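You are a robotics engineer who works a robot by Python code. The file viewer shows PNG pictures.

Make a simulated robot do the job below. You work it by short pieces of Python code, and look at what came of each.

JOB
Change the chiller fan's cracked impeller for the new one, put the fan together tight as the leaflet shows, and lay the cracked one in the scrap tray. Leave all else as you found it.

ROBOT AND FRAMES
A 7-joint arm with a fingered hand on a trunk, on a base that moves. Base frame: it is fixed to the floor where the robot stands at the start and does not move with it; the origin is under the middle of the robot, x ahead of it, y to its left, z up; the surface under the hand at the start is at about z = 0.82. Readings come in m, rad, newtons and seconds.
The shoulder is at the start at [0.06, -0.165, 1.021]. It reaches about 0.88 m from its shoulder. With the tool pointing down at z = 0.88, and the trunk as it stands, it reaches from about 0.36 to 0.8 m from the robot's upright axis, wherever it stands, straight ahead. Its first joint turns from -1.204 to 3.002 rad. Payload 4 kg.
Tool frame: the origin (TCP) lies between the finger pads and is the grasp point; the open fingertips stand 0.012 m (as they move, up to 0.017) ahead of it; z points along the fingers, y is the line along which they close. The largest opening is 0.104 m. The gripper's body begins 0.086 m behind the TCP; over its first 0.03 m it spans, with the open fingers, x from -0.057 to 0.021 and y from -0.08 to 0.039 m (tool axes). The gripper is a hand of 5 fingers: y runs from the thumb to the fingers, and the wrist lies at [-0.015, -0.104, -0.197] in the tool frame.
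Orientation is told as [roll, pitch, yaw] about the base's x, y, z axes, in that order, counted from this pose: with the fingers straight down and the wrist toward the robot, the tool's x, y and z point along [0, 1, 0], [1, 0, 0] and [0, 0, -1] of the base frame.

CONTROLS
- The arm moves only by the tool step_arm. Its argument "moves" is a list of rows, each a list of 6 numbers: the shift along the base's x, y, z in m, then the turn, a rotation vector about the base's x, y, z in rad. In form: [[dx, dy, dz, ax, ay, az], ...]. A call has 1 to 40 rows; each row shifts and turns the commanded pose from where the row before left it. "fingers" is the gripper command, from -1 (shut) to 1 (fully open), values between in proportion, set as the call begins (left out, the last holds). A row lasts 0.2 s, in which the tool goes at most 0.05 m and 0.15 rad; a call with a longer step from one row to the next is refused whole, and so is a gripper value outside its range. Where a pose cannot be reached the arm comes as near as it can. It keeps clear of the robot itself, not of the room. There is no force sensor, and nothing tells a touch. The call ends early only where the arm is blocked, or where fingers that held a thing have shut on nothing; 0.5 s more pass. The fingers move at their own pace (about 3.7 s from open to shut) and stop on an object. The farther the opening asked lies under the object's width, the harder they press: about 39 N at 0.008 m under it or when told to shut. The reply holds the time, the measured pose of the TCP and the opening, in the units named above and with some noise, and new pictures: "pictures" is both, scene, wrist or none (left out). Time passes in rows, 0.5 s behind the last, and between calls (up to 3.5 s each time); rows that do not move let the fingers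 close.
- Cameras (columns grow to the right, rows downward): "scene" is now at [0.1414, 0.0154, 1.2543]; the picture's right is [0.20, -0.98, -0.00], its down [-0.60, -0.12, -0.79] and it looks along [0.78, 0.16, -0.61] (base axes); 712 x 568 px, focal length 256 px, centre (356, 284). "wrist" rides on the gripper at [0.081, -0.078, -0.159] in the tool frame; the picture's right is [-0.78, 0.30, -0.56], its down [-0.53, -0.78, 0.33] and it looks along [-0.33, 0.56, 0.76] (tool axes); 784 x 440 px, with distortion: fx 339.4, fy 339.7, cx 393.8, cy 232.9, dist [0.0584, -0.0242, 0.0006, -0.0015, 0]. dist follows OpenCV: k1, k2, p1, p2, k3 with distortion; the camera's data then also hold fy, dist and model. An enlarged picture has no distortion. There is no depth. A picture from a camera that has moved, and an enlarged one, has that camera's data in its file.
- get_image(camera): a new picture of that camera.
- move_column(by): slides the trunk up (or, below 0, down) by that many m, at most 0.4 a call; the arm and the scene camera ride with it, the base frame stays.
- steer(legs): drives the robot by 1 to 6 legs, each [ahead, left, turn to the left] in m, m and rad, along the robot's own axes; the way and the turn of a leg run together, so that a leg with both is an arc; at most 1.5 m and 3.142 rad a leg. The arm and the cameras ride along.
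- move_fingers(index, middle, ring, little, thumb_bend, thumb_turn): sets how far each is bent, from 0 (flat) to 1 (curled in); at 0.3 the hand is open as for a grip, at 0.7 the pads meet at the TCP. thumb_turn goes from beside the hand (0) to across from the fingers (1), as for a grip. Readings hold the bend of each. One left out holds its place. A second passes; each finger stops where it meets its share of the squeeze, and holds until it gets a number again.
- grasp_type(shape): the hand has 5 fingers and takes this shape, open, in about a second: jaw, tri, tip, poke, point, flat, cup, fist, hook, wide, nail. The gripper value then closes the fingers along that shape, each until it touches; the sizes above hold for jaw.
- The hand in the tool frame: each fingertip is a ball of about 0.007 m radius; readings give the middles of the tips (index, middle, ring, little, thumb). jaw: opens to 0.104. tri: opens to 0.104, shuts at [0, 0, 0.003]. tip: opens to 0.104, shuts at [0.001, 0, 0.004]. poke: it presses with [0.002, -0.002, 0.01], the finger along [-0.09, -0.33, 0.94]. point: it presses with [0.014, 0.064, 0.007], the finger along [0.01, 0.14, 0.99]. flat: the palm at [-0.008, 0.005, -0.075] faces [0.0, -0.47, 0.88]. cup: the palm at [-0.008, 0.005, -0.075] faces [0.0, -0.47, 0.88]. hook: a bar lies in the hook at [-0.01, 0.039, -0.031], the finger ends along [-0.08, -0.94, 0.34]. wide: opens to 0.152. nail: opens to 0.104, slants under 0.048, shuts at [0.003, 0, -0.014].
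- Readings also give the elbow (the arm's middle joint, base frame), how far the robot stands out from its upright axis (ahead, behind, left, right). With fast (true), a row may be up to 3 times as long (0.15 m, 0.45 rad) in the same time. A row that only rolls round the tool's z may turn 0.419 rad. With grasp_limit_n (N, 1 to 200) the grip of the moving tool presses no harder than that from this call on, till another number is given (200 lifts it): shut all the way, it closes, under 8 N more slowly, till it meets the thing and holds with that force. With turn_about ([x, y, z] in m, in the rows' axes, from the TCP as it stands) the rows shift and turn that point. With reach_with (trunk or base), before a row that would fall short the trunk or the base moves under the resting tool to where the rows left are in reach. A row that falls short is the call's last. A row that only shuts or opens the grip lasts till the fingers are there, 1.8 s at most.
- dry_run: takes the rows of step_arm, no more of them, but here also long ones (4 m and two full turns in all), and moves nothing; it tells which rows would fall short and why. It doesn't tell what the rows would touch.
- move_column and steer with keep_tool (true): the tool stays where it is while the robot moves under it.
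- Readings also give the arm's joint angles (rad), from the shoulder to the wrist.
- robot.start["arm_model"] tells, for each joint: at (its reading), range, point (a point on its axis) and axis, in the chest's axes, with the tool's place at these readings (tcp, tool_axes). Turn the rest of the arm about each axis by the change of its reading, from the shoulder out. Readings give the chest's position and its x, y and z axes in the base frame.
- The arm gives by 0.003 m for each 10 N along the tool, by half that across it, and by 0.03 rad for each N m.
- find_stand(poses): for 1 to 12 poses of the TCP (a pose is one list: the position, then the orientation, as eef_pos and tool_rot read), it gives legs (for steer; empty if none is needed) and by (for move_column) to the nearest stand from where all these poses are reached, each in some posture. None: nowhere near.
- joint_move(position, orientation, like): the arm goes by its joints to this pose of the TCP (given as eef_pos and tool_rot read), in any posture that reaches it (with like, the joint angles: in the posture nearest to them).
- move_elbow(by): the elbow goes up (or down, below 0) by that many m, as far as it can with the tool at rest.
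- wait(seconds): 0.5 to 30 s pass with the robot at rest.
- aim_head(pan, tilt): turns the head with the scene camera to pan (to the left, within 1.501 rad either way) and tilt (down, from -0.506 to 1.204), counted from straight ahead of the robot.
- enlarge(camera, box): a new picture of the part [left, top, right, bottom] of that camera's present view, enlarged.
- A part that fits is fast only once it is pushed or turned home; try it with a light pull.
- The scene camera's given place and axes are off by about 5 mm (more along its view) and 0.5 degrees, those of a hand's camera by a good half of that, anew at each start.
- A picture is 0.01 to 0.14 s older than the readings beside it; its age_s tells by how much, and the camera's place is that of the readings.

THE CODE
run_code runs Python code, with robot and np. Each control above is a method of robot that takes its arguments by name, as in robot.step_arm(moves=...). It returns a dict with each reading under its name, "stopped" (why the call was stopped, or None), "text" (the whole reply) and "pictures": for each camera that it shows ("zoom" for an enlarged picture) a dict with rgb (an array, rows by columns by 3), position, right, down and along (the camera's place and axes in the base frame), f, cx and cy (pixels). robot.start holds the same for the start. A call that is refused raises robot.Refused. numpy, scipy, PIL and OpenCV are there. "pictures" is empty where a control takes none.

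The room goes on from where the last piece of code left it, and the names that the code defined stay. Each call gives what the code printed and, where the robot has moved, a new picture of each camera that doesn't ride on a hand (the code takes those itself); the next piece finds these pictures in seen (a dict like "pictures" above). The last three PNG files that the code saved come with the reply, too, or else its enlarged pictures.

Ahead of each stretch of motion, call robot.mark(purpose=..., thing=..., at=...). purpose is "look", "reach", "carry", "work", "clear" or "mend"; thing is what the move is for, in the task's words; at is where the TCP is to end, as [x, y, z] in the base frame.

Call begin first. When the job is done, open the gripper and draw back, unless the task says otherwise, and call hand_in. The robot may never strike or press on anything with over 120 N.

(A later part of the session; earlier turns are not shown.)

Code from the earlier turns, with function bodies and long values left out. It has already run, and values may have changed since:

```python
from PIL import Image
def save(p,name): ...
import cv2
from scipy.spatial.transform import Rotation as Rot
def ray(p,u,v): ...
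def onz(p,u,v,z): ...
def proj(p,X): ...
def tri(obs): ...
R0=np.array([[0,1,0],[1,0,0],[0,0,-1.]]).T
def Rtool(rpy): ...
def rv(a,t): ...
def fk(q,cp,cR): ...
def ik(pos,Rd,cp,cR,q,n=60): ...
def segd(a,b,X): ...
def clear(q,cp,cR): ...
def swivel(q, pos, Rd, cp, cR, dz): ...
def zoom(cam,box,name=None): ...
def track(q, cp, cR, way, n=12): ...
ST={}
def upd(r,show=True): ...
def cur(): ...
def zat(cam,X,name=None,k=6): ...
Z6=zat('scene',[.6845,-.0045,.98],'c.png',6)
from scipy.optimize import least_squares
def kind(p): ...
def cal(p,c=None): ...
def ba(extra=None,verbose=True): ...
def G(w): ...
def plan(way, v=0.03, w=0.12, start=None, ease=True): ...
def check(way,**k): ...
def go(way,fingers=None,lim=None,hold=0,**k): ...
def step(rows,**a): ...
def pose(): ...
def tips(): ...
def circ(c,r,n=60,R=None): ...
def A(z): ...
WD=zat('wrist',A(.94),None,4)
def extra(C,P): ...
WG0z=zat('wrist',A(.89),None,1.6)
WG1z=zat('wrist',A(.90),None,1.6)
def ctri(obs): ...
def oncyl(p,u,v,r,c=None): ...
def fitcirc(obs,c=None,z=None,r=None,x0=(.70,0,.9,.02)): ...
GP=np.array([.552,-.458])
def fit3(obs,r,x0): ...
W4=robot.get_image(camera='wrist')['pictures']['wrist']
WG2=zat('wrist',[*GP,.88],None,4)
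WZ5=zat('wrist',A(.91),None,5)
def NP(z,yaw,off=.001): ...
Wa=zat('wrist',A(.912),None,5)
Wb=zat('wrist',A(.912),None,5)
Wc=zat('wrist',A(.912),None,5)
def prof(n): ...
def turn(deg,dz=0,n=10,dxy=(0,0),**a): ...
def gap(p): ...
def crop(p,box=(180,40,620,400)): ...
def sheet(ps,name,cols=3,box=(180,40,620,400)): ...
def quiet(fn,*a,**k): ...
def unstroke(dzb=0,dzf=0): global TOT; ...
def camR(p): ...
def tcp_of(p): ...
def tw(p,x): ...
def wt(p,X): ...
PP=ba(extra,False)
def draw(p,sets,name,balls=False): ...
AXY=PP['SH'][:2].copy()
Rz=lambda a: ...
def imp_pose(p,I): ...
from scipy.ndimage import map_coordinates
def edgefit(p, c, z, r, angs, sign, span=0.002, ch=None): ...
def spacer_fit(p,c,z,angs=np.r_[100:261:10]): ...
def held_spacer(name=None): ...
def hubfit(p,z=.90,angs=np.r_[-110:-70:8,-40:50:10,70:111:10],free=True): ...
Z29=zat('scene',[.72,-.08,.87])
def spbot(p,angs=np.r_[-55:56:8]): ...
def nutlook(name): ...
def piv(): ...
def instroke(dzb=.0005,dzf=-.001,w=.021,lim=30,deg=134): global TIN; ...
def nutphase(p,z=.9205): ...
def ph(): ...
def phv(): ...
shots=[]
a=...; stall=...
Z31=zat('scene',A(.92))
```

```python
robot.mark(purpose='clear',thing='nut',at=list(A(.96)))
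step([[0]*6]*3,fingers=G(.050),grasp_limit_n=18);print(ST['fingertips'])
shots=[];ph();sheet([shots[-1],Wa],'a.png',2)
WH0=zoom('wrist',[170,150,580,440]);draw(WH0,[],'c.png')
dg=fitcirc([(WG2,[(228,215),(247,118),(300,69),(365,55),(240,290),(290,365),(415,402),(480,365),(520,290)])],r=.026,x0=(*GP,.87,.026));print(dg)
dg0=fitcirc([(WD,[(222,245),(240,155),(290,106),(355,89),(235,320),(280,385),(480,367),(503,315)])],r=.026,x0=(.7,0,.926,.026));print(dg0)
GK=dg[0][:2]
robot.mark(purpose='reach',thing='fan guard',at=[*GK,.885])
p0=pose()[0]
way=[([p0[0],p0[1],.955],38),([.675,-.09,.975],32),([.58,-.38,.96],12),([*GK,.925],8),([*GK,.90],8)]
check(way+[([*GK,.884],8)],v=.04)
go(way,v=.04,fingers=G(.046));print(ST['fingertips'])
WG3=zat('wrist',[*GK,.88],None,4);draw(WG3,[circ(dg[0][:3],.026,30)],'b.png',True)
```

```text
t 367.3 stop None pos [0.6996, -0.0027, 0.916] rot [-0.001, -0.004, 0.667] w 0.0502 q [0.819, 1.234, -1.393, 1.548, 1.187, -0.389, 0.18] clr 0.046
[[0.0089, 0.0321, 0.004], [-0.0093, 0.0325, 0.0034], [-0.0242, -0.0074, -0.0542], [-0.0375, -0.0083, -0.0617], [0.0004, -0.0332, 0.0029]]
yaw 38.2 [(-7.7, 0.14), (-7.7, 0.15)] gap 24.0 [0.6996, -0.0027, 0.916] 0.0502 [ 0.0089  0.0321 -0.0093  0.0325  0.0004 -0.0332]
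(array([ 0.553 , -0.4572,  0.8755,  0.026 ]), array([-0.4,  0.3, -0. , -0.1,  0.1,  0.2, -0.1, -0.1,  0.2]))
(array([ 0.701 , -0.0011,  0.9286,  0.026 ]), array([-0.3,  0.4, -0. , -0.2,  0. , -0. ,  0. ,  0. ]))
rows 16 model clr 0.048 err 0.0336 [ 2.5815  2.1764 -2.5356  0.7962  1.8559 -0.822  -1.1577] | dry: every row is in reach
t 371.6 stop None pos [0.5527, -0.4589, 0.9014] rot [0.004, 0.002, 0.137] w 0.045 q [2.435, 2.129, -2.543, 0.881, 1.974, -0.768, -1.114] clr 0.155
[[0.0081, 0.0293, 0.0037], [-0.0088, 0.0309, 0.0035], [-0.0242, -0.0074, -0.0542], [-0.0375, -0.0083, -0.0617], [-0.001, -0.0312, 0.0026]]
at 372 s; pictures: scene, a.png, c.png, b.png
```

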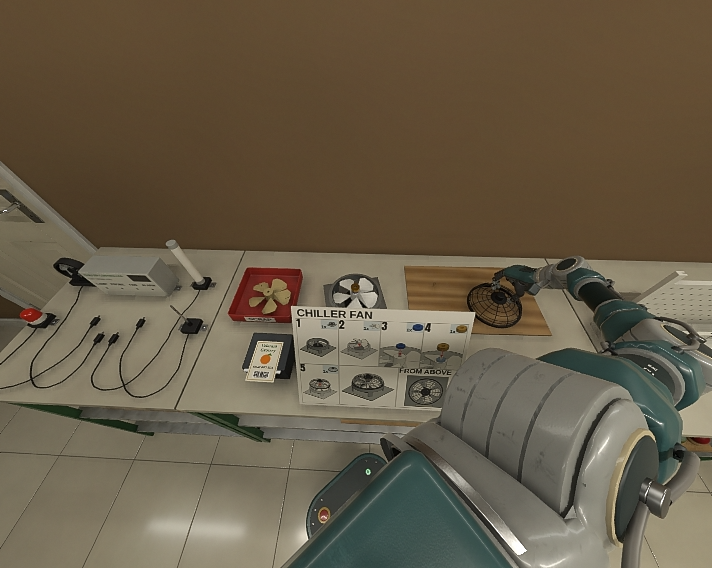

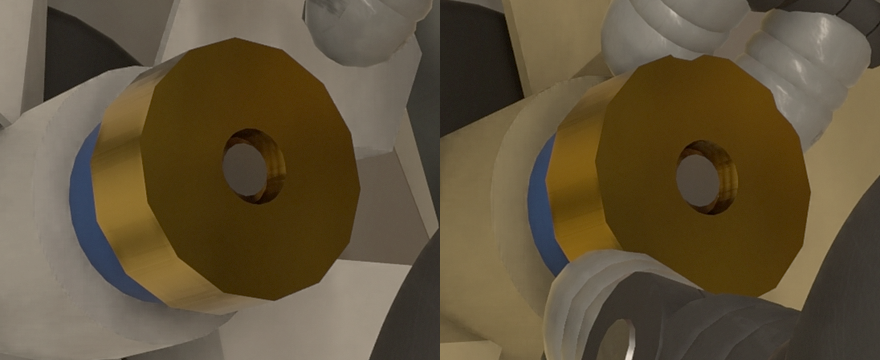

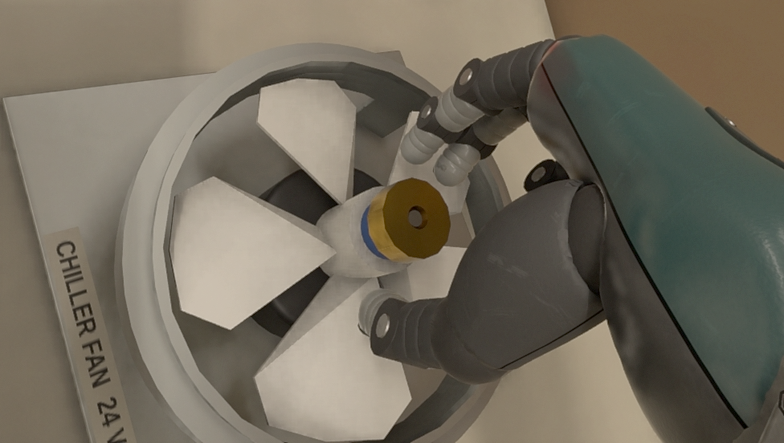

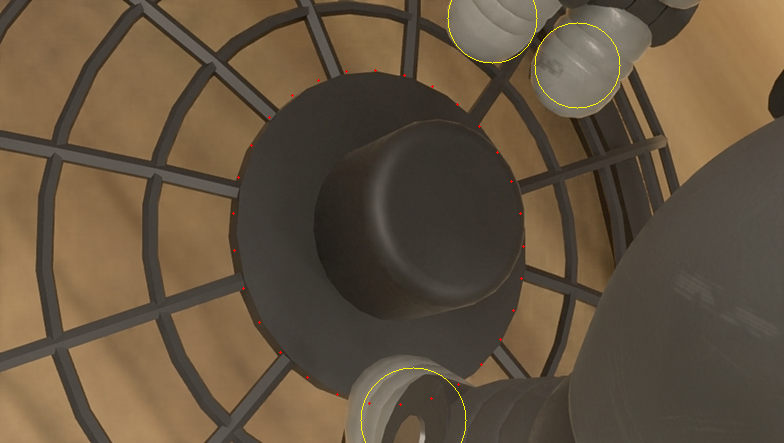

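```python
dg=fitcirc([(WG3,[(236,225),(253,140),(305,88),(370,72),(248,303),(295,372),(497,350),(520,298),(450,98)])],r=.026,x0=(*GP,.87,.026));print(dg,wt(WG3,dg[0][:3]))
dz_=fitcirc([(WG3,[(236,225),(253,140),(305,88),(370,72),(248,303),(295,372),(497,350),(520,298),(450,98)])],z=.8745,x0=(*GP,.87,.026));print(dz_,wt(WG3,dz_[0][:3]))
Z32=zat('scene',[*GK,.87]);draw(Z32,[circ(dg[0][:3],.026,24),circ([*dg[0][:2],.827],.09)],'c.png')
t,R=tcp_of(WG3)
d=(dg[0][:3]+dz_[0][:3])/2-R@np.array([0,.001,0])-t;d[2]=.8885-(t[2]+ST['eef_pos'][2])/2;print(d)
step([[d[0],d[1],d[2]*.5,0,0,0],[0,0,d[2]*.35,0,0,0],[0,0,d[2]*.15,0,0,0]],fingers=G(.038))
GB=[170,175,642,440]
WG4=zoom('wrist',GB);draw(WG4,[],'a.png')
step([[0]*6]*2,fingers=G(.014),grasp_limit_n=15);print(ST['fingertips'])
robot.mark(purpose='carry',thing='fan guard',at=list(A(.941)))
step([[0,0,.002,0,0,0],[0,0,.008,0,0,0],[0,0,.015,0,0,0]]);print(ST['fingertips'])
WG5=zoom('wrist',GB);draw(WG5,[],'b.png')
```

```text
(array([ 0.5522, -0.4572,  0.8768,  0.026 ]), array([-0.5,  0.3,  0.1, -0.2,  0. ,  0.2, -0. , -0. ,  0.1])) [ 0.0023 -0.001   0.0243]
(array([ 0.5533, -0.458 ,  0.8745,  0.0263]), array([-0.5,  0.3,  0.1, -0.2,  0. ,  0.2, -0. , -0. ,  0.1])) [ 0.0013 -0.      0.0266]
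[-0.0018  0.0016 -0.0127]
t 372.7 stop None pos [0.552, -0.4558, 0.8875] rot [0.005, 0.002, 0.137] w 0.0376 q [2.513, 2.168, -2.538, 0.855, 1.892, -0.791, -1.122] clr 0.153
t 374.0 stop None pos [0.5522, -0.4558, 0.8877] rot [0.004, 0.002, 0.137] w 0.0227 q [2.513, 2.168, -2.536, 0.857, 1.894, -0.789, -1.122] clr 0.153
[[0.0088, 0.0175, 0.003], [-0.0097, 0.0189, 0.0026], [-0.0257, -0.0068, -0.0618], [-0.0352, -0.0065, -0.068], [0.0006, -0.0154, 0.0017]]
t 375.0 stop None pos [0.5524, -0.4556, 0.9145] rot [0.004, 0.002, 0.137] w 0.0221 q [2.473, 2.204, -2.384, 0.953, 1.733, -0.86, -1.019] clr 0.149
[[0.0088, 0.0175, 0.003], [-0.0097, 0.0189, 0.0026], [-0.0247, -0.0045, -0.0664], [-0.0373, -0.0053, -0.0707], [0.0006, -0.0154, 0.0017]]
at 375 s; pictures: scene, c.png, a.png, b.png
```

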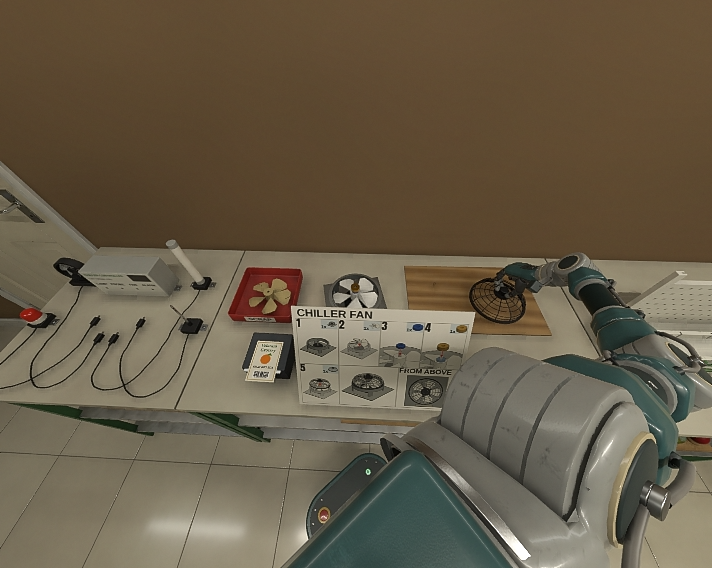

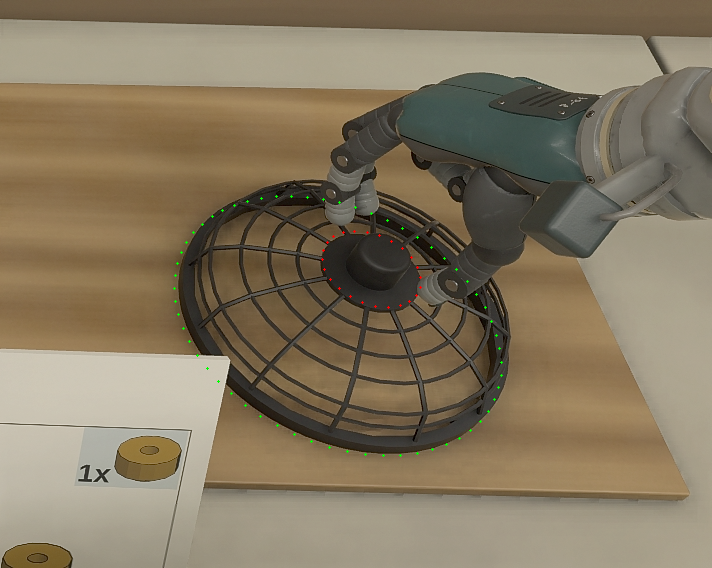

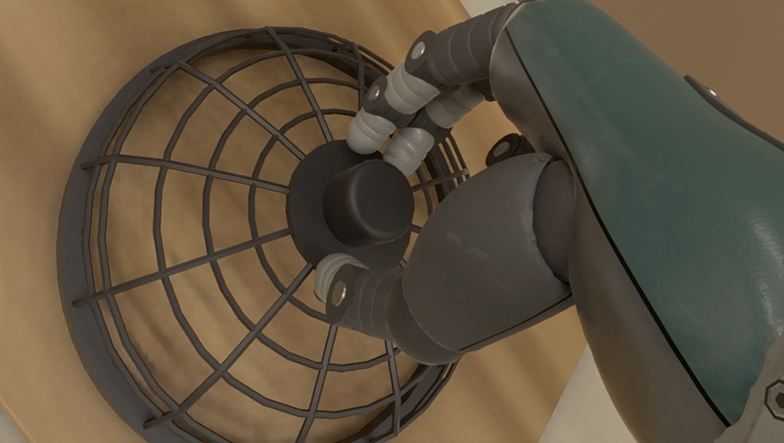

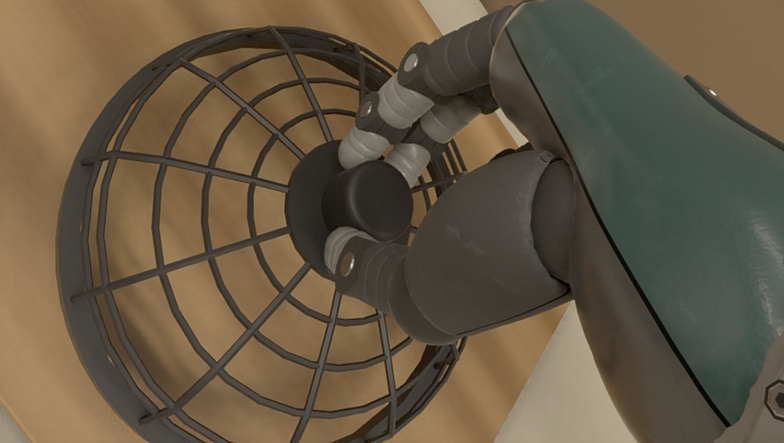

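```python
def footang(p,pts,dz=.0505):
    t,R=tcp_of(p);return [round(float(np.degrees(np.arctan2(*wt(p,onz(cal(p),u,v,t[2]-dz))[:2]))),1) for u,v in pts]
print(footang(WG0z,[(257,73),(185,161),(167,292),(226,417)]),footang(WG1z,[(233,92),(171,192),(173,331)]),footang(W4,[(214,274),(208,359)]),footang(WG5,[(153,68),(83,163),(72,299),(141,422)]))
# guard model from the flat reference picture: feet (F), outer ring crossings (R), spoke roots (S); k counts counter-clockwise
G4={('F',1):(151,70),('F',2):(82,167),('F',3):(74,304),('F',4):(145,426),('R',0):(270,30),('R',1):(180,64),('R',2):(111,159),('R',3):(109,292),('R',4):(180,409),('Q',0):(302,80),('Q',1):(222,87),('Q',2):(165,163),('Q',3):(163,273),('Q',4):(217,371),('Q',5):(310,414),('S',0):(331,140),('S',1):(303,158),('S',2):(289,190),('S',3):(291,231),('S',4):(311,265)}
c0=tw(WG4,[0,0,0]);c0=onz(cal(WG4),357,208.5,c0[2]-.0135);print(c0,wt(WG4,c0))
MG={}
for n in 'FRQS':
    Am=np.zeros((3,3));b=np.zeros(3);L=[]
    for (m,k),px in G4.items():
        if m==n:
            o,d=ray(cal(WG4),*px);Q=Rz(-k*np.pi/6);o=Q@(o-c0);d=Q@d;M=np.eye(3)-np.outer(d,d);Am+=M;b+=M@o;L.append((o,d))
    MG[n]=np.linalg.solve(Am,b);print(n,MG[n],np.hypot(*MG[n][:2]),[round(np.linalg.norm(np.cross(MG[n]-o,d))*1000,2) for o,d in L])
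def g_pose(p,I):
    t,R=tcp_of(p);pc=cal(p);M=np.array([Rz(k*np.pi/6)@MG[n] for n,k in I]);U=np.array(list(I.values()),float)
    y0=Rot.from_matrix(R@R0.T).as_euler('xyz')[2]-.137
    f=lambda x:(proj(pc,x[:3]+M@(Rot.from_rotvec([x[3],x[4],0]).as_matrix()@Rz(x[5])).T)-U).ravel()
    s=least_squares(f,np.r_[t-[0,0,.013],0,0,y0],x_scale=.01,loss='soft_l1');n=Rot.from_rotvec([s.x[3],s.x[4],0]).apply([0,0,1])
    return s.x[:3],n,np.degrees(s.x[5]),np.abs(s.fun).max()
G0={('F',1):(257,73),('F',2):(185,161),('F',3):(167,292),('F',4):(226,417),('R',0):(371,43),('R',1):(284,69),('R',2):(214,154),('R',3):(201,281),('R',4):(262,402),('S',1):(397,168),('S',2):(381,198),('S',3):(380,236),('S',4):(397,271)}
GREF=g_pose(WG0z,G0);print('seated',GREF);print('flat',g_pose(WG4,G4))
```

```text
[68.8, 99.1, 129.2, 159.2] [78.0, 107.2, 137.2] [103.5, 133.3] [71.4, 101.9, 132.3, 162.9]
[ 0.556  -0.4583  0.8723] [-0.0036  0.003   0.0135]
F [ 0.0549  0.0684 -0.0418] 0.08768833969115294 [0.24, 0.15, 0.13, 0.11]
R [ 0.0507  0.0629 -0.0218] 0.08082151617393651 [0.74, 0.08, 1.25, 0.1, 0.74]
Q [ 0.0413  0.0493 -0.0152] 0.06431268680133694 [9.43, 1.13, 2.03, 2.14, 2.79, 3.17]
S [ 0.0167  0.0207 -0.0027] 0.026581154986073347 [0.36, 0.38, 0.2, 0.13, 0.37]
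seated (array([ 0.7032, -0.0007,  0.9261]), array([ 0.0048, -0.0376,  0.9993]), 33.65683587913991, 2.5278437854312017)
flat (array([ 0.5549, -0.4576,  0.8748]), array([-0.0185,  0.0246,  0.9995]), -0.21167540803375048, 21.174267278975414)
at 375 s; pictures: none, as the robot has not moved
```

```python
del G4[('Q',0)]
zc=tcp_of(WG4)[0][2]-.0125;pc=cal(WG4);U=np.array(list(G4.values()),float)
def f(x):
    M=dict(zip('FRQS',x[2:].reshape(4,3)));return (proj(pc,np.r_[x[:2],zc]+np.array([Rz(k*np.pi/6)@M[n] for n,k in G4]))-U).ravel()
s=least_squares(f,np.r_[c0[:2],np.ravel([MG[n] for n in 'FRQS'])],x_scale=.01,loss='soft_l1');MG=dict(zip('FRQS',s.x[2:].reshape(4,3)));print(wt(WG4,np.r_[s.x[:2],zc]),MG,np.abs(s.fun).max())
GREF=g_pose(WG0z,G0);print('seated',GREF,wt(WG0z,GREF[0]),tcp_of(WG0z)[0],'PNL',onz(cal(WG0z),62,76,.8228))
GY=42
way=[([*GK,.96],9),([.585,-.37,1.0],14),([.675,-.08,1.012],36),(A(.995),GY),(A(.965),GY)]
check(way,v=.035)
go(way,v=.033);print(ST['fingertips'])
GB2=[110,150,626,440]
WG6=zoom('wrist',GB);draw(WG6,[],'a.png')
WG6b=zoom('wrist',[100,170,420,350]);draw(WG6b,[[PP['PNL']]],'b.png')
Z33=zat('scene',A(.91));draw(Z33,[],'c.png')
```

```text
[-0.157   0.1472  0.0119] {'F': array([ 0.1506,  0.188 , -0.4218]), 'R': array([ 0.1389,  0.1729, -0.3667]), 'Q': array([ 0.1154,  0.1425, -0.3435]), 'S': array([ 0.0457,  0.0567, -0.3144])} 6.899053923200654
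seated (array([ 0.9147, -0.0167,  0.9269]), array([ 0.0013, -0.0362,  0.9993]), 33.59849502982325, 2.5193411892391566) [-0.1638  0.1404  0.0163] [ 0.6995 -0.0003  0.9415] PNL [0.6078 0.1145 0.8228]
rows 18 model clr 0.057 err 0.0002 [ 1.7756  1.1573 -2.5341  1.6044  1.5628 -0.1544  0.1054] | dry: every row is in reach
t 379.3 stop None pos [0.7007, 0.0016, 0.9624] rot [0.004, -0.006, 0.736] w 0.0211 q [1.698, 1.215, -2.398, 1.627, 1.471, -0.213, 0.136] clr 0.055
[[0.0088, 0.0175, 0.003], [-0.0086, 0.019, 0.0032], [-0.0247, -0.0045, -0.0664], [-0.0373, -0.0053, -0.0707], [-0.0003, -0.016, 0.0031]]
at 379 s; pictures: scene, a.png, b.png, c.png
```

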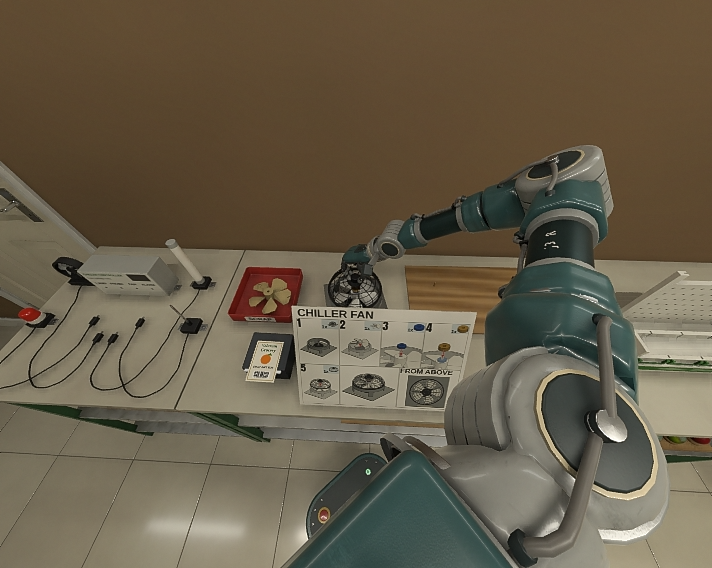

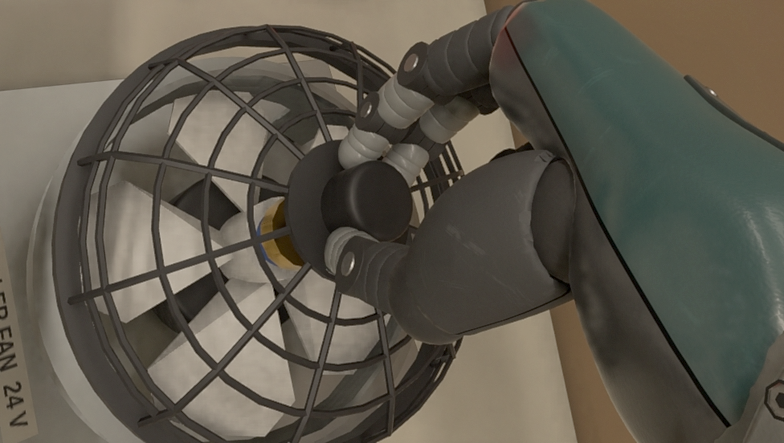

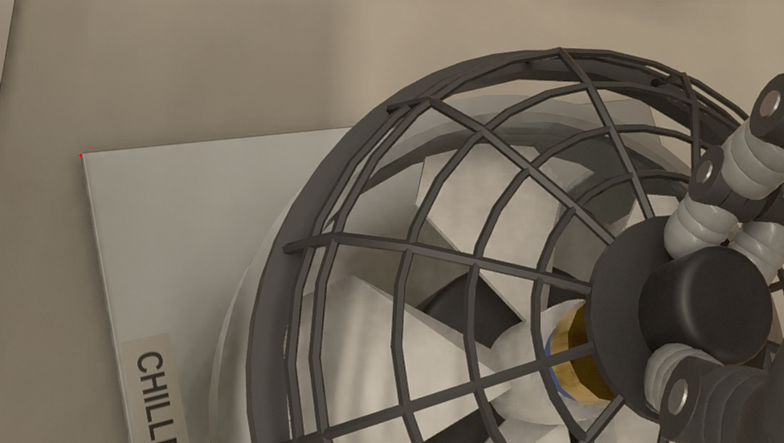

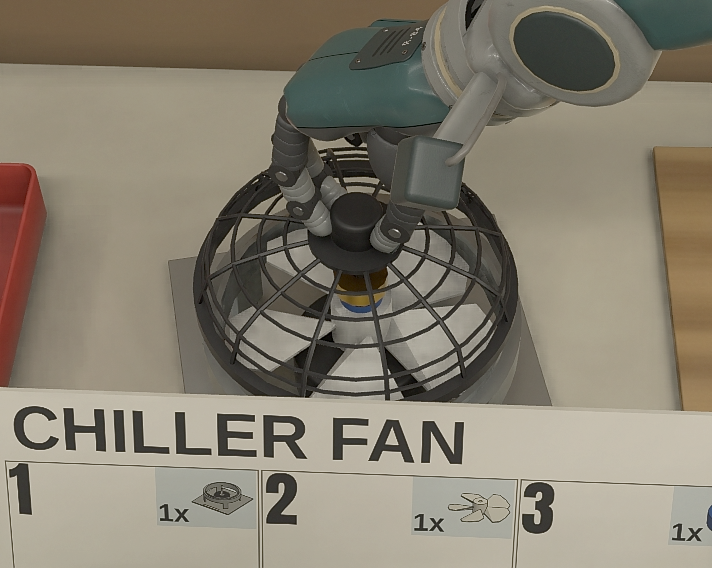

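```python
def f(x):
    M=dict(zip('FRQS',x[2:].reshape(4,3)));return np.r_[(proj(pc,np.r_[x[:2],zc]+np.array([Rz(k*np.pi/6)@M[n] for n,k in G4]))-U).ravel(),x[-1]*1e5]
x0=np.r_[.5545,-.457,.0549,.0684,-.04,.0507,.0629,-.02,.0413,.0493,-.013,.0167,.0207,0]
zc=tcp_of(WG4)[0][2]-.013
s=least_squares(f,x0,x_scale=.01);MG=dict(zip('FRQS',s.x[2:].reshape(4,3)));print(wt(WG4,np.r_[s.x[:2],zc]),{k:(round(np.hypot(*v[:2]),4),round(v[2],4)) for k,v in MG.items()},np.round(s.fun,1))
GREF=g_pose(WG0z,G0);print('seated',GREF,'rim',GREF[0]-.045*GREF[1])
G6={('F',1):(150,67),('F',2):(80,162),('F',3):(71,300),('F',4):(140,422),('R',0):(268,28),('R',1):(179,61),('R',2):(110,155),('R',3):(106,289),('R',4):(175,406),('Q',2):(162,161),('Q',3):(160,270),('Q',4):(213,368),('S',0):(330,140),('S',1):(302,157),('S',2):(287,189),('S',3):(289,230),('S',4):(308,265)}
c,n,a,e=g_pose(WG6,G6);rim=c-.045*n;print(c,n,a,e,'rim',rim,wt(WG6,c),tcp_of(WG6)[0])
print('PNL',onz(cal(WG6b),82,153.5,.8228),PP['PNL'])
WG6c=zat('wrist',A(.91),None,5);print(spbot(WG6c,np.r_[-40:41:8]));draw(WG6c,[circ(A(.9),.012,24)],'a.png')
print('scene rim',fitcirc([(Z33,[(193,290),(200,325),(230,368),(265,392),(450,397),(490,368),(513,330),(520,295)])],z=rim[2],x0=(.7,0,.9,.09)))
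print('scene housing',fitcirc([(Z29,[(84,315),(110,262),(160,224),(240,207),(320,222),(370,258),(396,310)])],z=.886,x0=(.7,0,.9,.09)),onz(cal(Z33),168.5,260,.8228)-onz(cal(Z29),49.5,274,.8228))
```

```text
[-0.0021  0.0014  0.013 ] {'F': (0.0861, -0.0384), 'R': (0.0793, -0.0189), 'Q': (0.0653, -0.0103), 'S': (0.0261, -0.0)} [ 0.8  0.7  0.1 -0.3 -0.   0.5 -0.3  0.5 -1.8  0.1 -0.1  0.7  3.9 -1.1  0.2  0.1 -1.8  2.7 -5.5 -2.7  1.1 -0.4  0.9 -1.1  2.2 -1.3 -1.3 -0.3  0.3
  1.2  1.1 -0.5 -0.5  0.2 -0.3 -0.2  0.1  1.3 -0. ]
seated (array([ 0.7009, -0.0006,  0.9267]), array([ 0.005 , -0.0391,  0.9992]), 33.723834618337975, 2.430055925374603) rim [0.7007 0.0012 0.8817]
[0.7029 0.0013 0.9487] [-0.0113 -0.0257  0.9996] 33.980571723127866 2.6080834689248036 rim [0.7034 0.0025 0.9038] [-0.0013  0.0014  0.0135] [0.701  0.0013 0.9622]
PNL [0.6074 0.1142 0.8228] [0.6069 0.1139 0.8228]
(array([0.6994, 0.0005, 0.9   , 0.012 ]), array([-0.2, -0.1, -0.3,  2.7, -1. , -1. , -0.7, -0.3,  0.3,  0.4,  0.4]))
scene rim (array([ 0.7078, -0.0019,  0.9038,  0.0908]), array([ 0.8,  0.5, -0.5, -1.6,  0.9,  1.3, -0.1, -1.3]))
scene housing (array([ 0.6976, -0.0001,  0.886 ,  0.0888]), array([-0. ,  0.2,  0.2, -0.8,  0.5,  0.5, -0.5])) [0.     0.0004 0.    ]
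at 379 s; pictures: a.png
```

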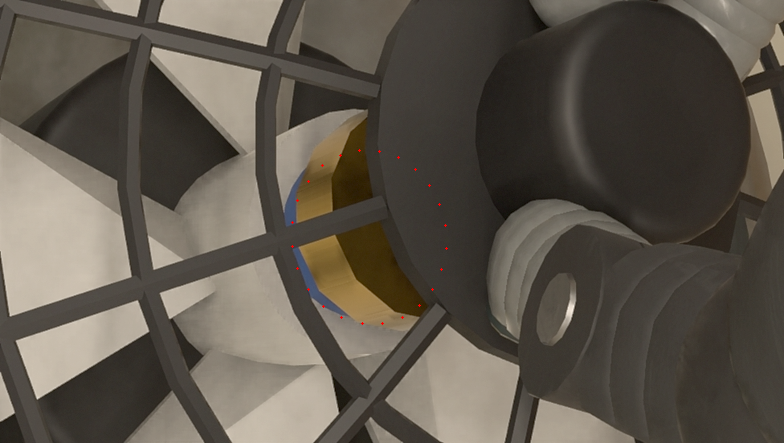

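```python
rot=np.cross(n,[0,0,1])*.7;d=np.array([-.003,-.0024,-.013]);ta=rim-tcp_of(WG6)[0]
step([[d[0]*b,d[1]*b,d[2]*a,*(rot*b)] for a,b in zip([.3,.35,.25,.1],[.6,.4,0,0])],turn_about=[float(x) for x in ta])
WG7=zoom('wrist',GB);draw(WG7,[],'a.png')
WG7b=zoom('wrist',[100,170,420,350]);draw(WG7b,[[PP['PNL']]],'b.png')
Z34=zat('scene',A(.91));draw(Z34,[],'c.png')
c,n,a,e=g_pose(WG7,G6);rim=c-.045*n;print(c,n,a,e,'rim',rim,tcp_of(WG7)[0],WG7['cx'],WG6['cx'],WG7['f'],WG6['f'],WG7['cy'],WG6['cy'])
```

```text
t 381.1 stop None pos [0.6957, -0.0019, 0.9511] rot [-0.007, 0.016, 0.736] w 0.0211 q [1.667, 1.211, -2.384, 1.625, 1.401, -0.22, 0.194] clr 0.047
[ 0.6988 -0.0028  0.9372] [-0.0011 -0.0044  1.    ] 34.07636387638941 2.608083001757791 rim [ 0.6988 -0.0026  0.8922] [ 0.697  -0.0026  0.9506] 371.1 371.1 576.4 576.4 98.2 98.2
at 381 s; pictures: scene, a.png, b.png, c.png
```

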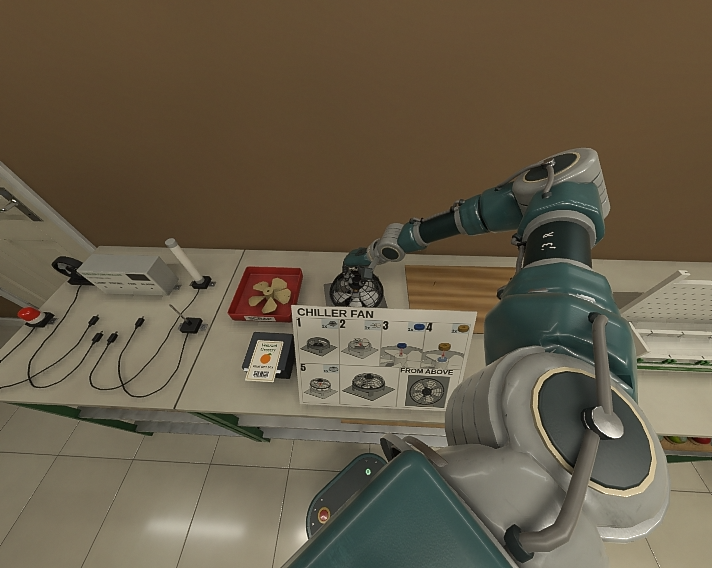

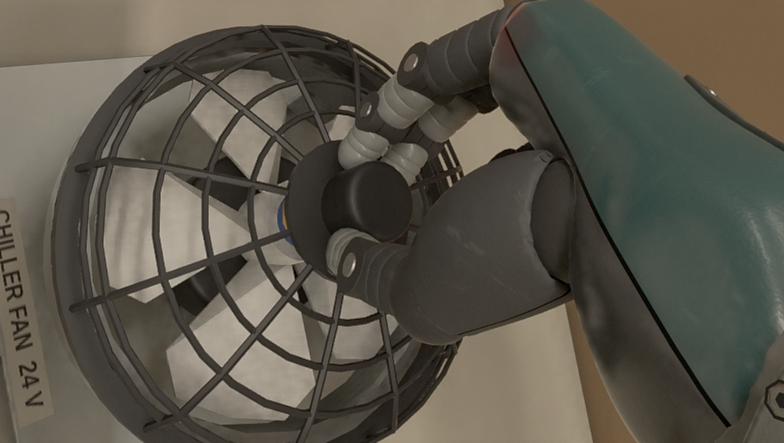

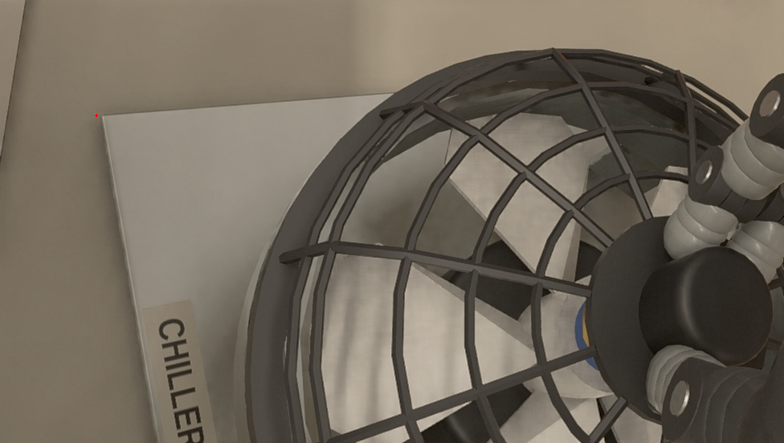

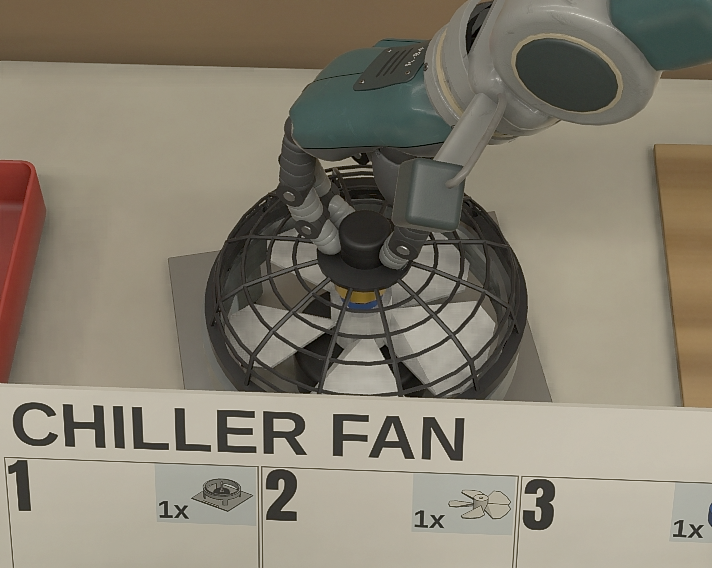

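```python
G7={('F',1):(145,70),('F',2):(77,169),('F',3):(72,308),('F',4):(146,428),('R',0):(263,27),('R',1):(174,63),('R',2):(107,162),('R',3):(107,296),('R',4):(180,412),('Q',2):(160,166),('Q',3):(162,275),('Q',4):(218,372),('S',0):(329,140),('S',1):(301,158),('S',2):(287,190),('S',3):(289,231),('S',4):(309,265)}
c,n,a,e=g_pose(WG7,G7);rim=c-.045*n;off=onz(cal(WG7b),103,115,.8228)-PP['PNL'];print(c,n,a,e,'rim',rim,'off',off)
print('scene disc',onz(cal(Z34),365,257,c[2])-(onz(cal(Z34),168.5,257,.8228)-PP['PFL']),'ref',onz(cal(Z6),346.5,323,.927)-(onz(cal(Z6),154,319,.8228)-PP['PFL']))
def side(ps,pts,name,k=2):
    ims=[]
    for p,(u,v) in zip(ps,pts):
        im=crop(p,(int(u)+10,int(v)-120,int(u)+390,int(v)+150));ims.append(cv2.resize(im,None,fx=k,fy=k,interpolation=cv2.INTER_CUBIC))
    Image.fromarray(np.vstack(ims)).save(name)
side([Z34,Z6],[(168.5,257),(154,319)],'a.png')
```

```text
[ 0.6985 -0.0026  0.9381] [-0.0017  0.0013  1.    ] 35.72388670109016 2.754432547949591 rim [ 0.6986 -0.0026  0.8931] off [ 0.0017 -0.0003  0.    ]
scene disc [ 0.6931 -0.0013  0.9382] ref [ 0.6998 -0.0013  0.9271]
at 381 s; pictures: a.png
```

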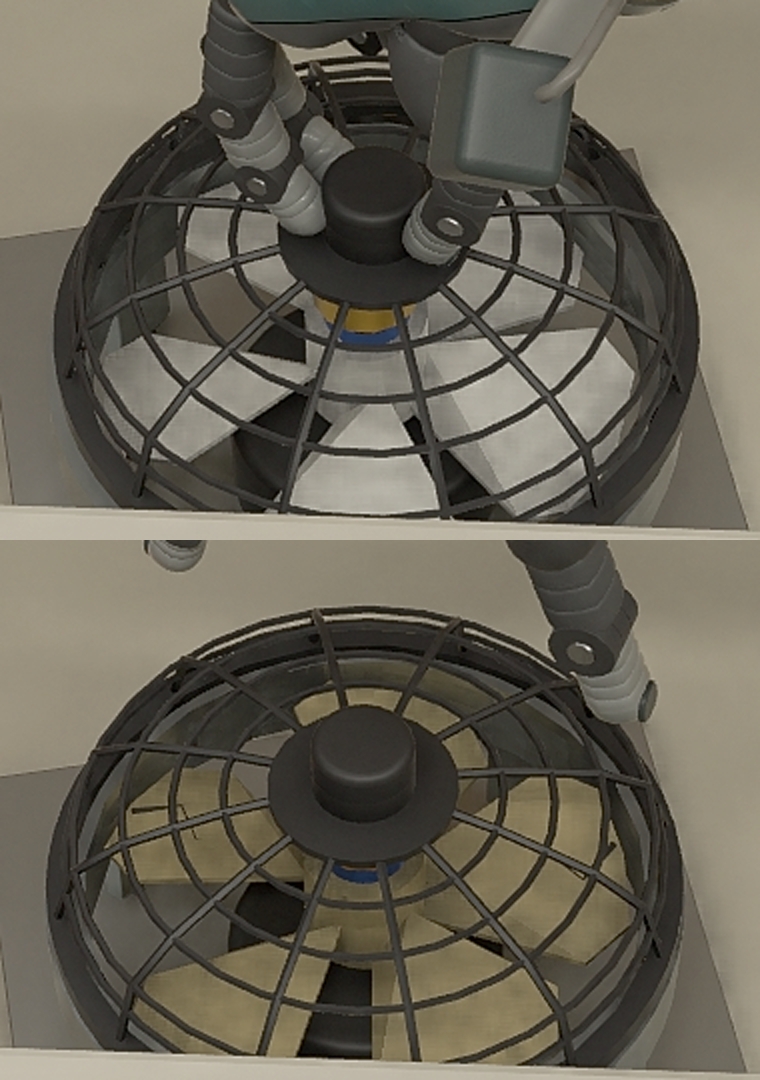

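```python
robot.mark(purpose='work',thing='fan guard',at=list(A(.938)))
step([[.003,.0015,-.001,0,0,-.02],[0,0,-.002,0,0,0],[0,0,-.001,0,0,0]])
def glook():
    global WG8,WG8b,Z35
    WG8=zoom('wrist',GB);draw(WG8,[],'a.png')
    WG8b=zoom('wrist',[100,170,420,350]);draw(WG8b,[[PP['PNL']]],'b.png')
    Z35=zat('scene',A(.91))
    g=lambda p:cv2.cvtColor(np.array(p['rgb']).astype(np.uint8),cv2.COLOR_RGB2GRAY)
    def tm(p0,pt,p1,h=14,s=40):
        u,v=int(pt[0]),int(pt[1]);T=g(p0)[v-h:v+h+1,u-h:u+h+1];x0,y0=max(u-h-s,0),max(v-h-s,0)
        m=cv2.matchTemplate(g(p1)[y0:v+h+s+1,x0:u+h+s+1],T,cv2.TM_CCOEFF_NORMED);_,mx,_,l=cv2.minMaxLoc(m)
        return (l[0]+x0+h+pt[0]-u,l[1]+y0+h+pt[1]-v),mx
    I={k:tm(WG7,v,WG8,11,16) for k,v in G7.items()};I={k:v[0] for k,v in I.items() if v[1]>.6}
    c,n,a,e=g_pose(WG8,I);pn=tm(WG7b,(103,115),WG8b,20,60);off=onz(cal(WG8b),*pn[0],.8228)-PP['PNL']
    print(len(I),'c',c-off,n,'%.1f %.1f'%(a,e),'rim',c-.045*n-off,'off',off,'in tool',wt(WG8,c),ST['fingertips'])
    pf=tm(Z34,(168.5,257),Z35,20,40)[0];side([Z35,Z6],[pf,(154,319)],'c.png')
glook()
```

```text
t 382.2 stop None pos [0.6988, 0.0002, 0.9469] rot [-0.009, 0.014, 0.715] w 0.0216 q [1.581, 1.218, -2.283, 1.613, 1.321, -0.244, 0.264] clr 0.047
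16 c [ 0.7002 -0.0011  0.9338] [-0.0236  0.0067  0.9997] 32.6 23.8 rim [ 0.7013 -0.0014  0.8888] off [0.0009 0.0006 0.    ] in tool [-0.0011  0.0013  0.0126] [[0.0088, 0.0175, 0.003], [-0.0089, 0.018, 0.0026], [-0.0247, -0.0045, -0.0664], [-0.0373, -0.0053, -0.0707], [-0.0002, -0.0159, 0.0028]]
at 382 s; pictures: scene, a.png, b.png, c.png
```

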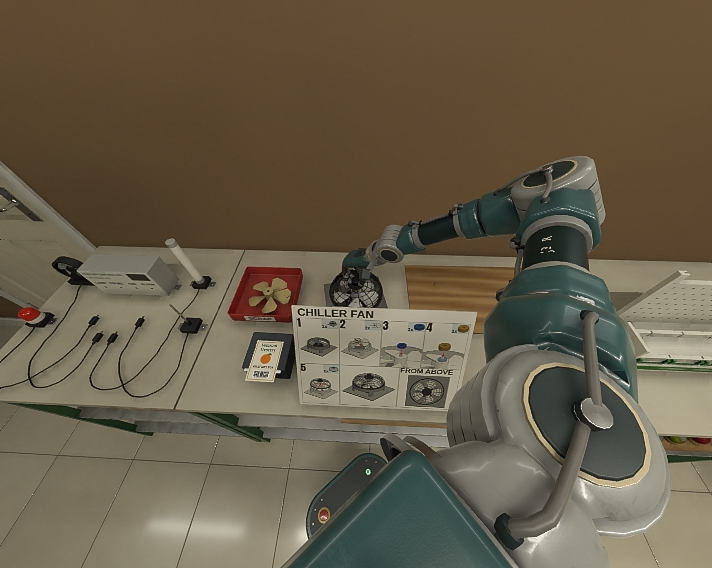

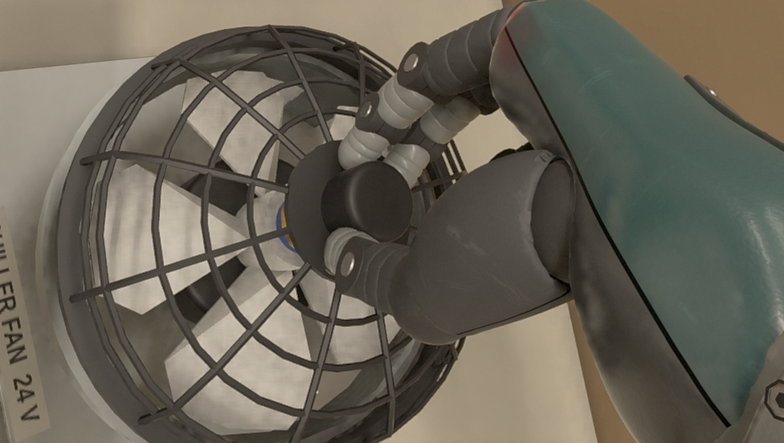

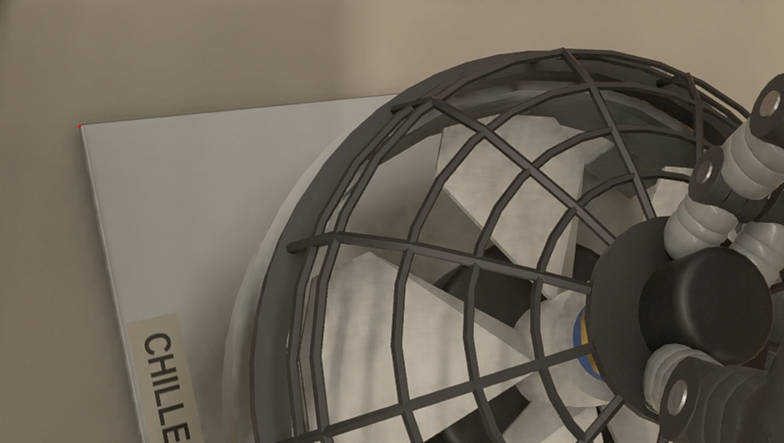

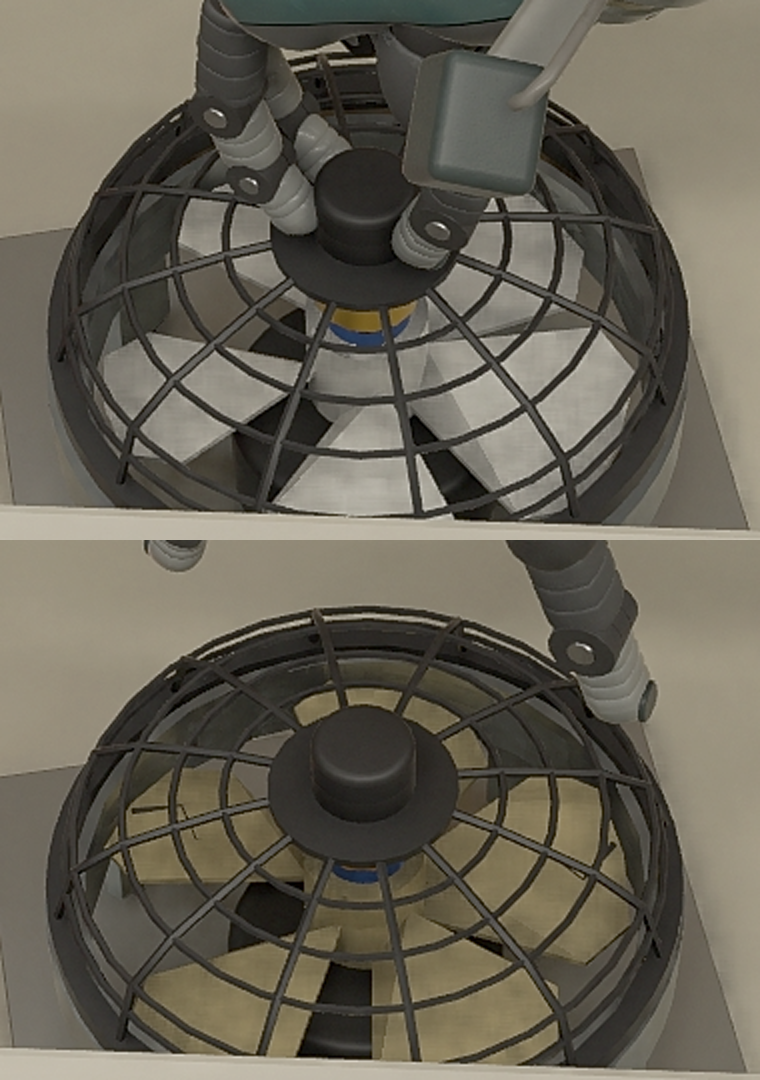

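```python
step([[-.0004,0,-.002,0,0,0],[0,0,-.002,0,0,0],[0,0,-.002,0,0,0],[0,0,-.002,0,0,0],[0,0,-.001,0,0,0]])
glook()
```

```text
t 383.4 stop None pos [0.6974, 0.0, 0.9406] rot [-0.007, 0.012, 0.714] w 0.0219 q [1.445, 1.237, -2.115, 1.602, 1.312, -0.283, 0.225] clr 0.044
16 c [ 0.6982 -0.0004  0.9284] [-0.0271  0.0008  0.9996] 32.2 23.5 rim [ 0.6994 -0.0005  0.8834] off [0.0015 0.0001 0.    ] in tool [-0.001   0.0009  0.0127] [[0.0084, 0.0167, 0.0035], [-0.0089, 0.018, 0.0026], [-0.0247, -0.0045, -0.0664], [-0.0373, -0.0053, -0.0707], [0.0, -0.0177, 0.0031]]
at 383 s; pictures: scene, a.png, b.png, c.png
```

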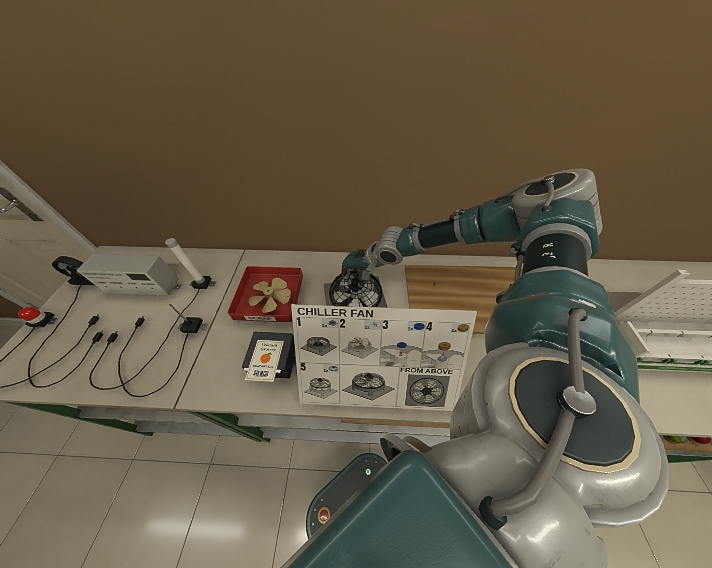

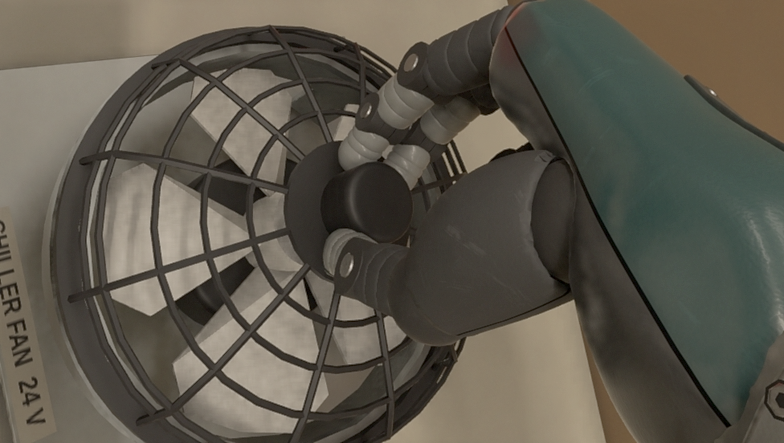

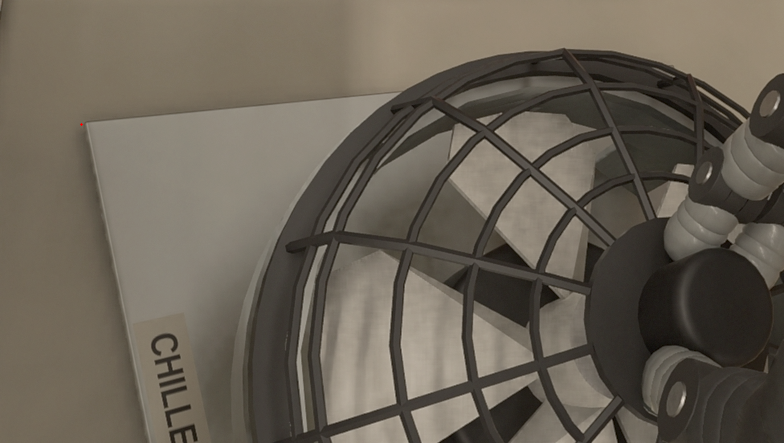

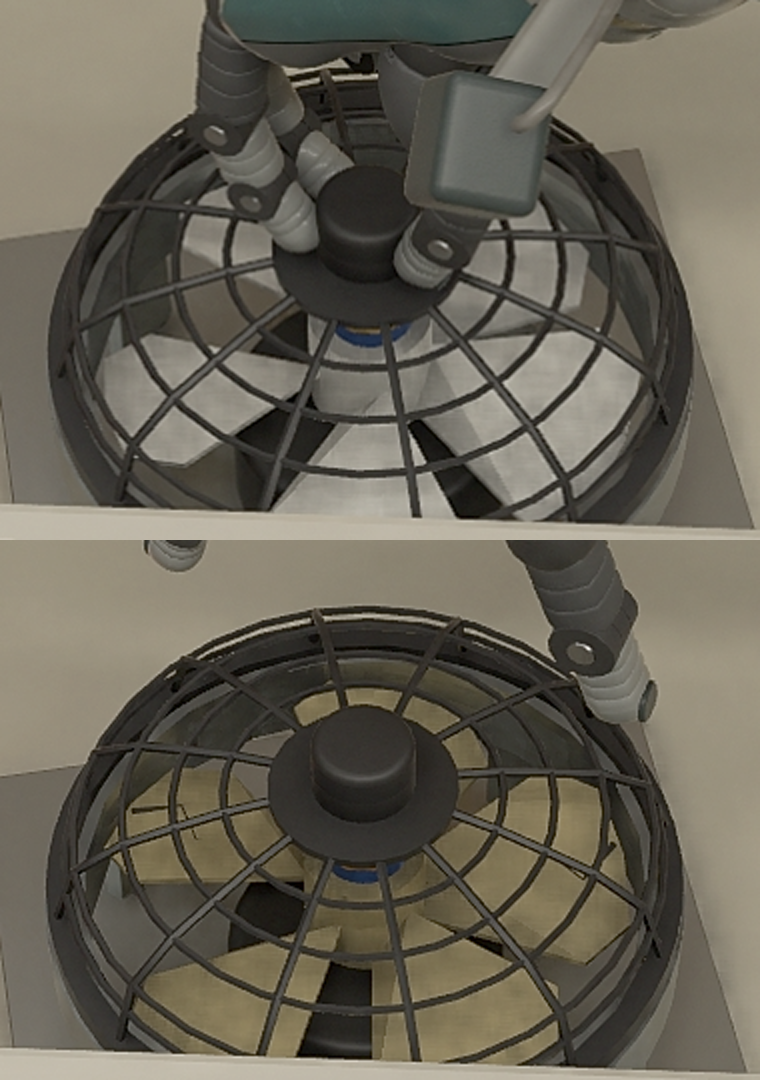

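```python
PRE=(WG8b,Z35)
step([[0,0,-.0015,0,0,0]]*4+[[0]*6],grasp_limit_n=25)
glook()
```

```text
t 384.6 stop None pos [0.6976, 0.0, 0.9404] rot [-0.006, 0.006, 0.71] w 0.0206 q [1.438, 1.234, -2.112, 1.593, 1.318, -0.274, 0.222] clr 0.044
16 c [ 0.6985 -0.0007  0.9296] [-0.0275  0.0028  0.9996] 32.2 22.4 rim [ 0.6998 -0.0008  0.8846] off [0.0007 0.0005 0.    ] in tool [-0.0009  0.0006  0.0124] [[0.0085, 0.0156, 0.0034], [-0.0089, 0.018, 0.0026], [-0.0247, -0.0045, -0.0664], [-0.0373, -0.0053, -0.0707], [0.0004, -0.0158, 0.0026]]
at 385 s; pictures: scene, a.png, b.png, c.png
```

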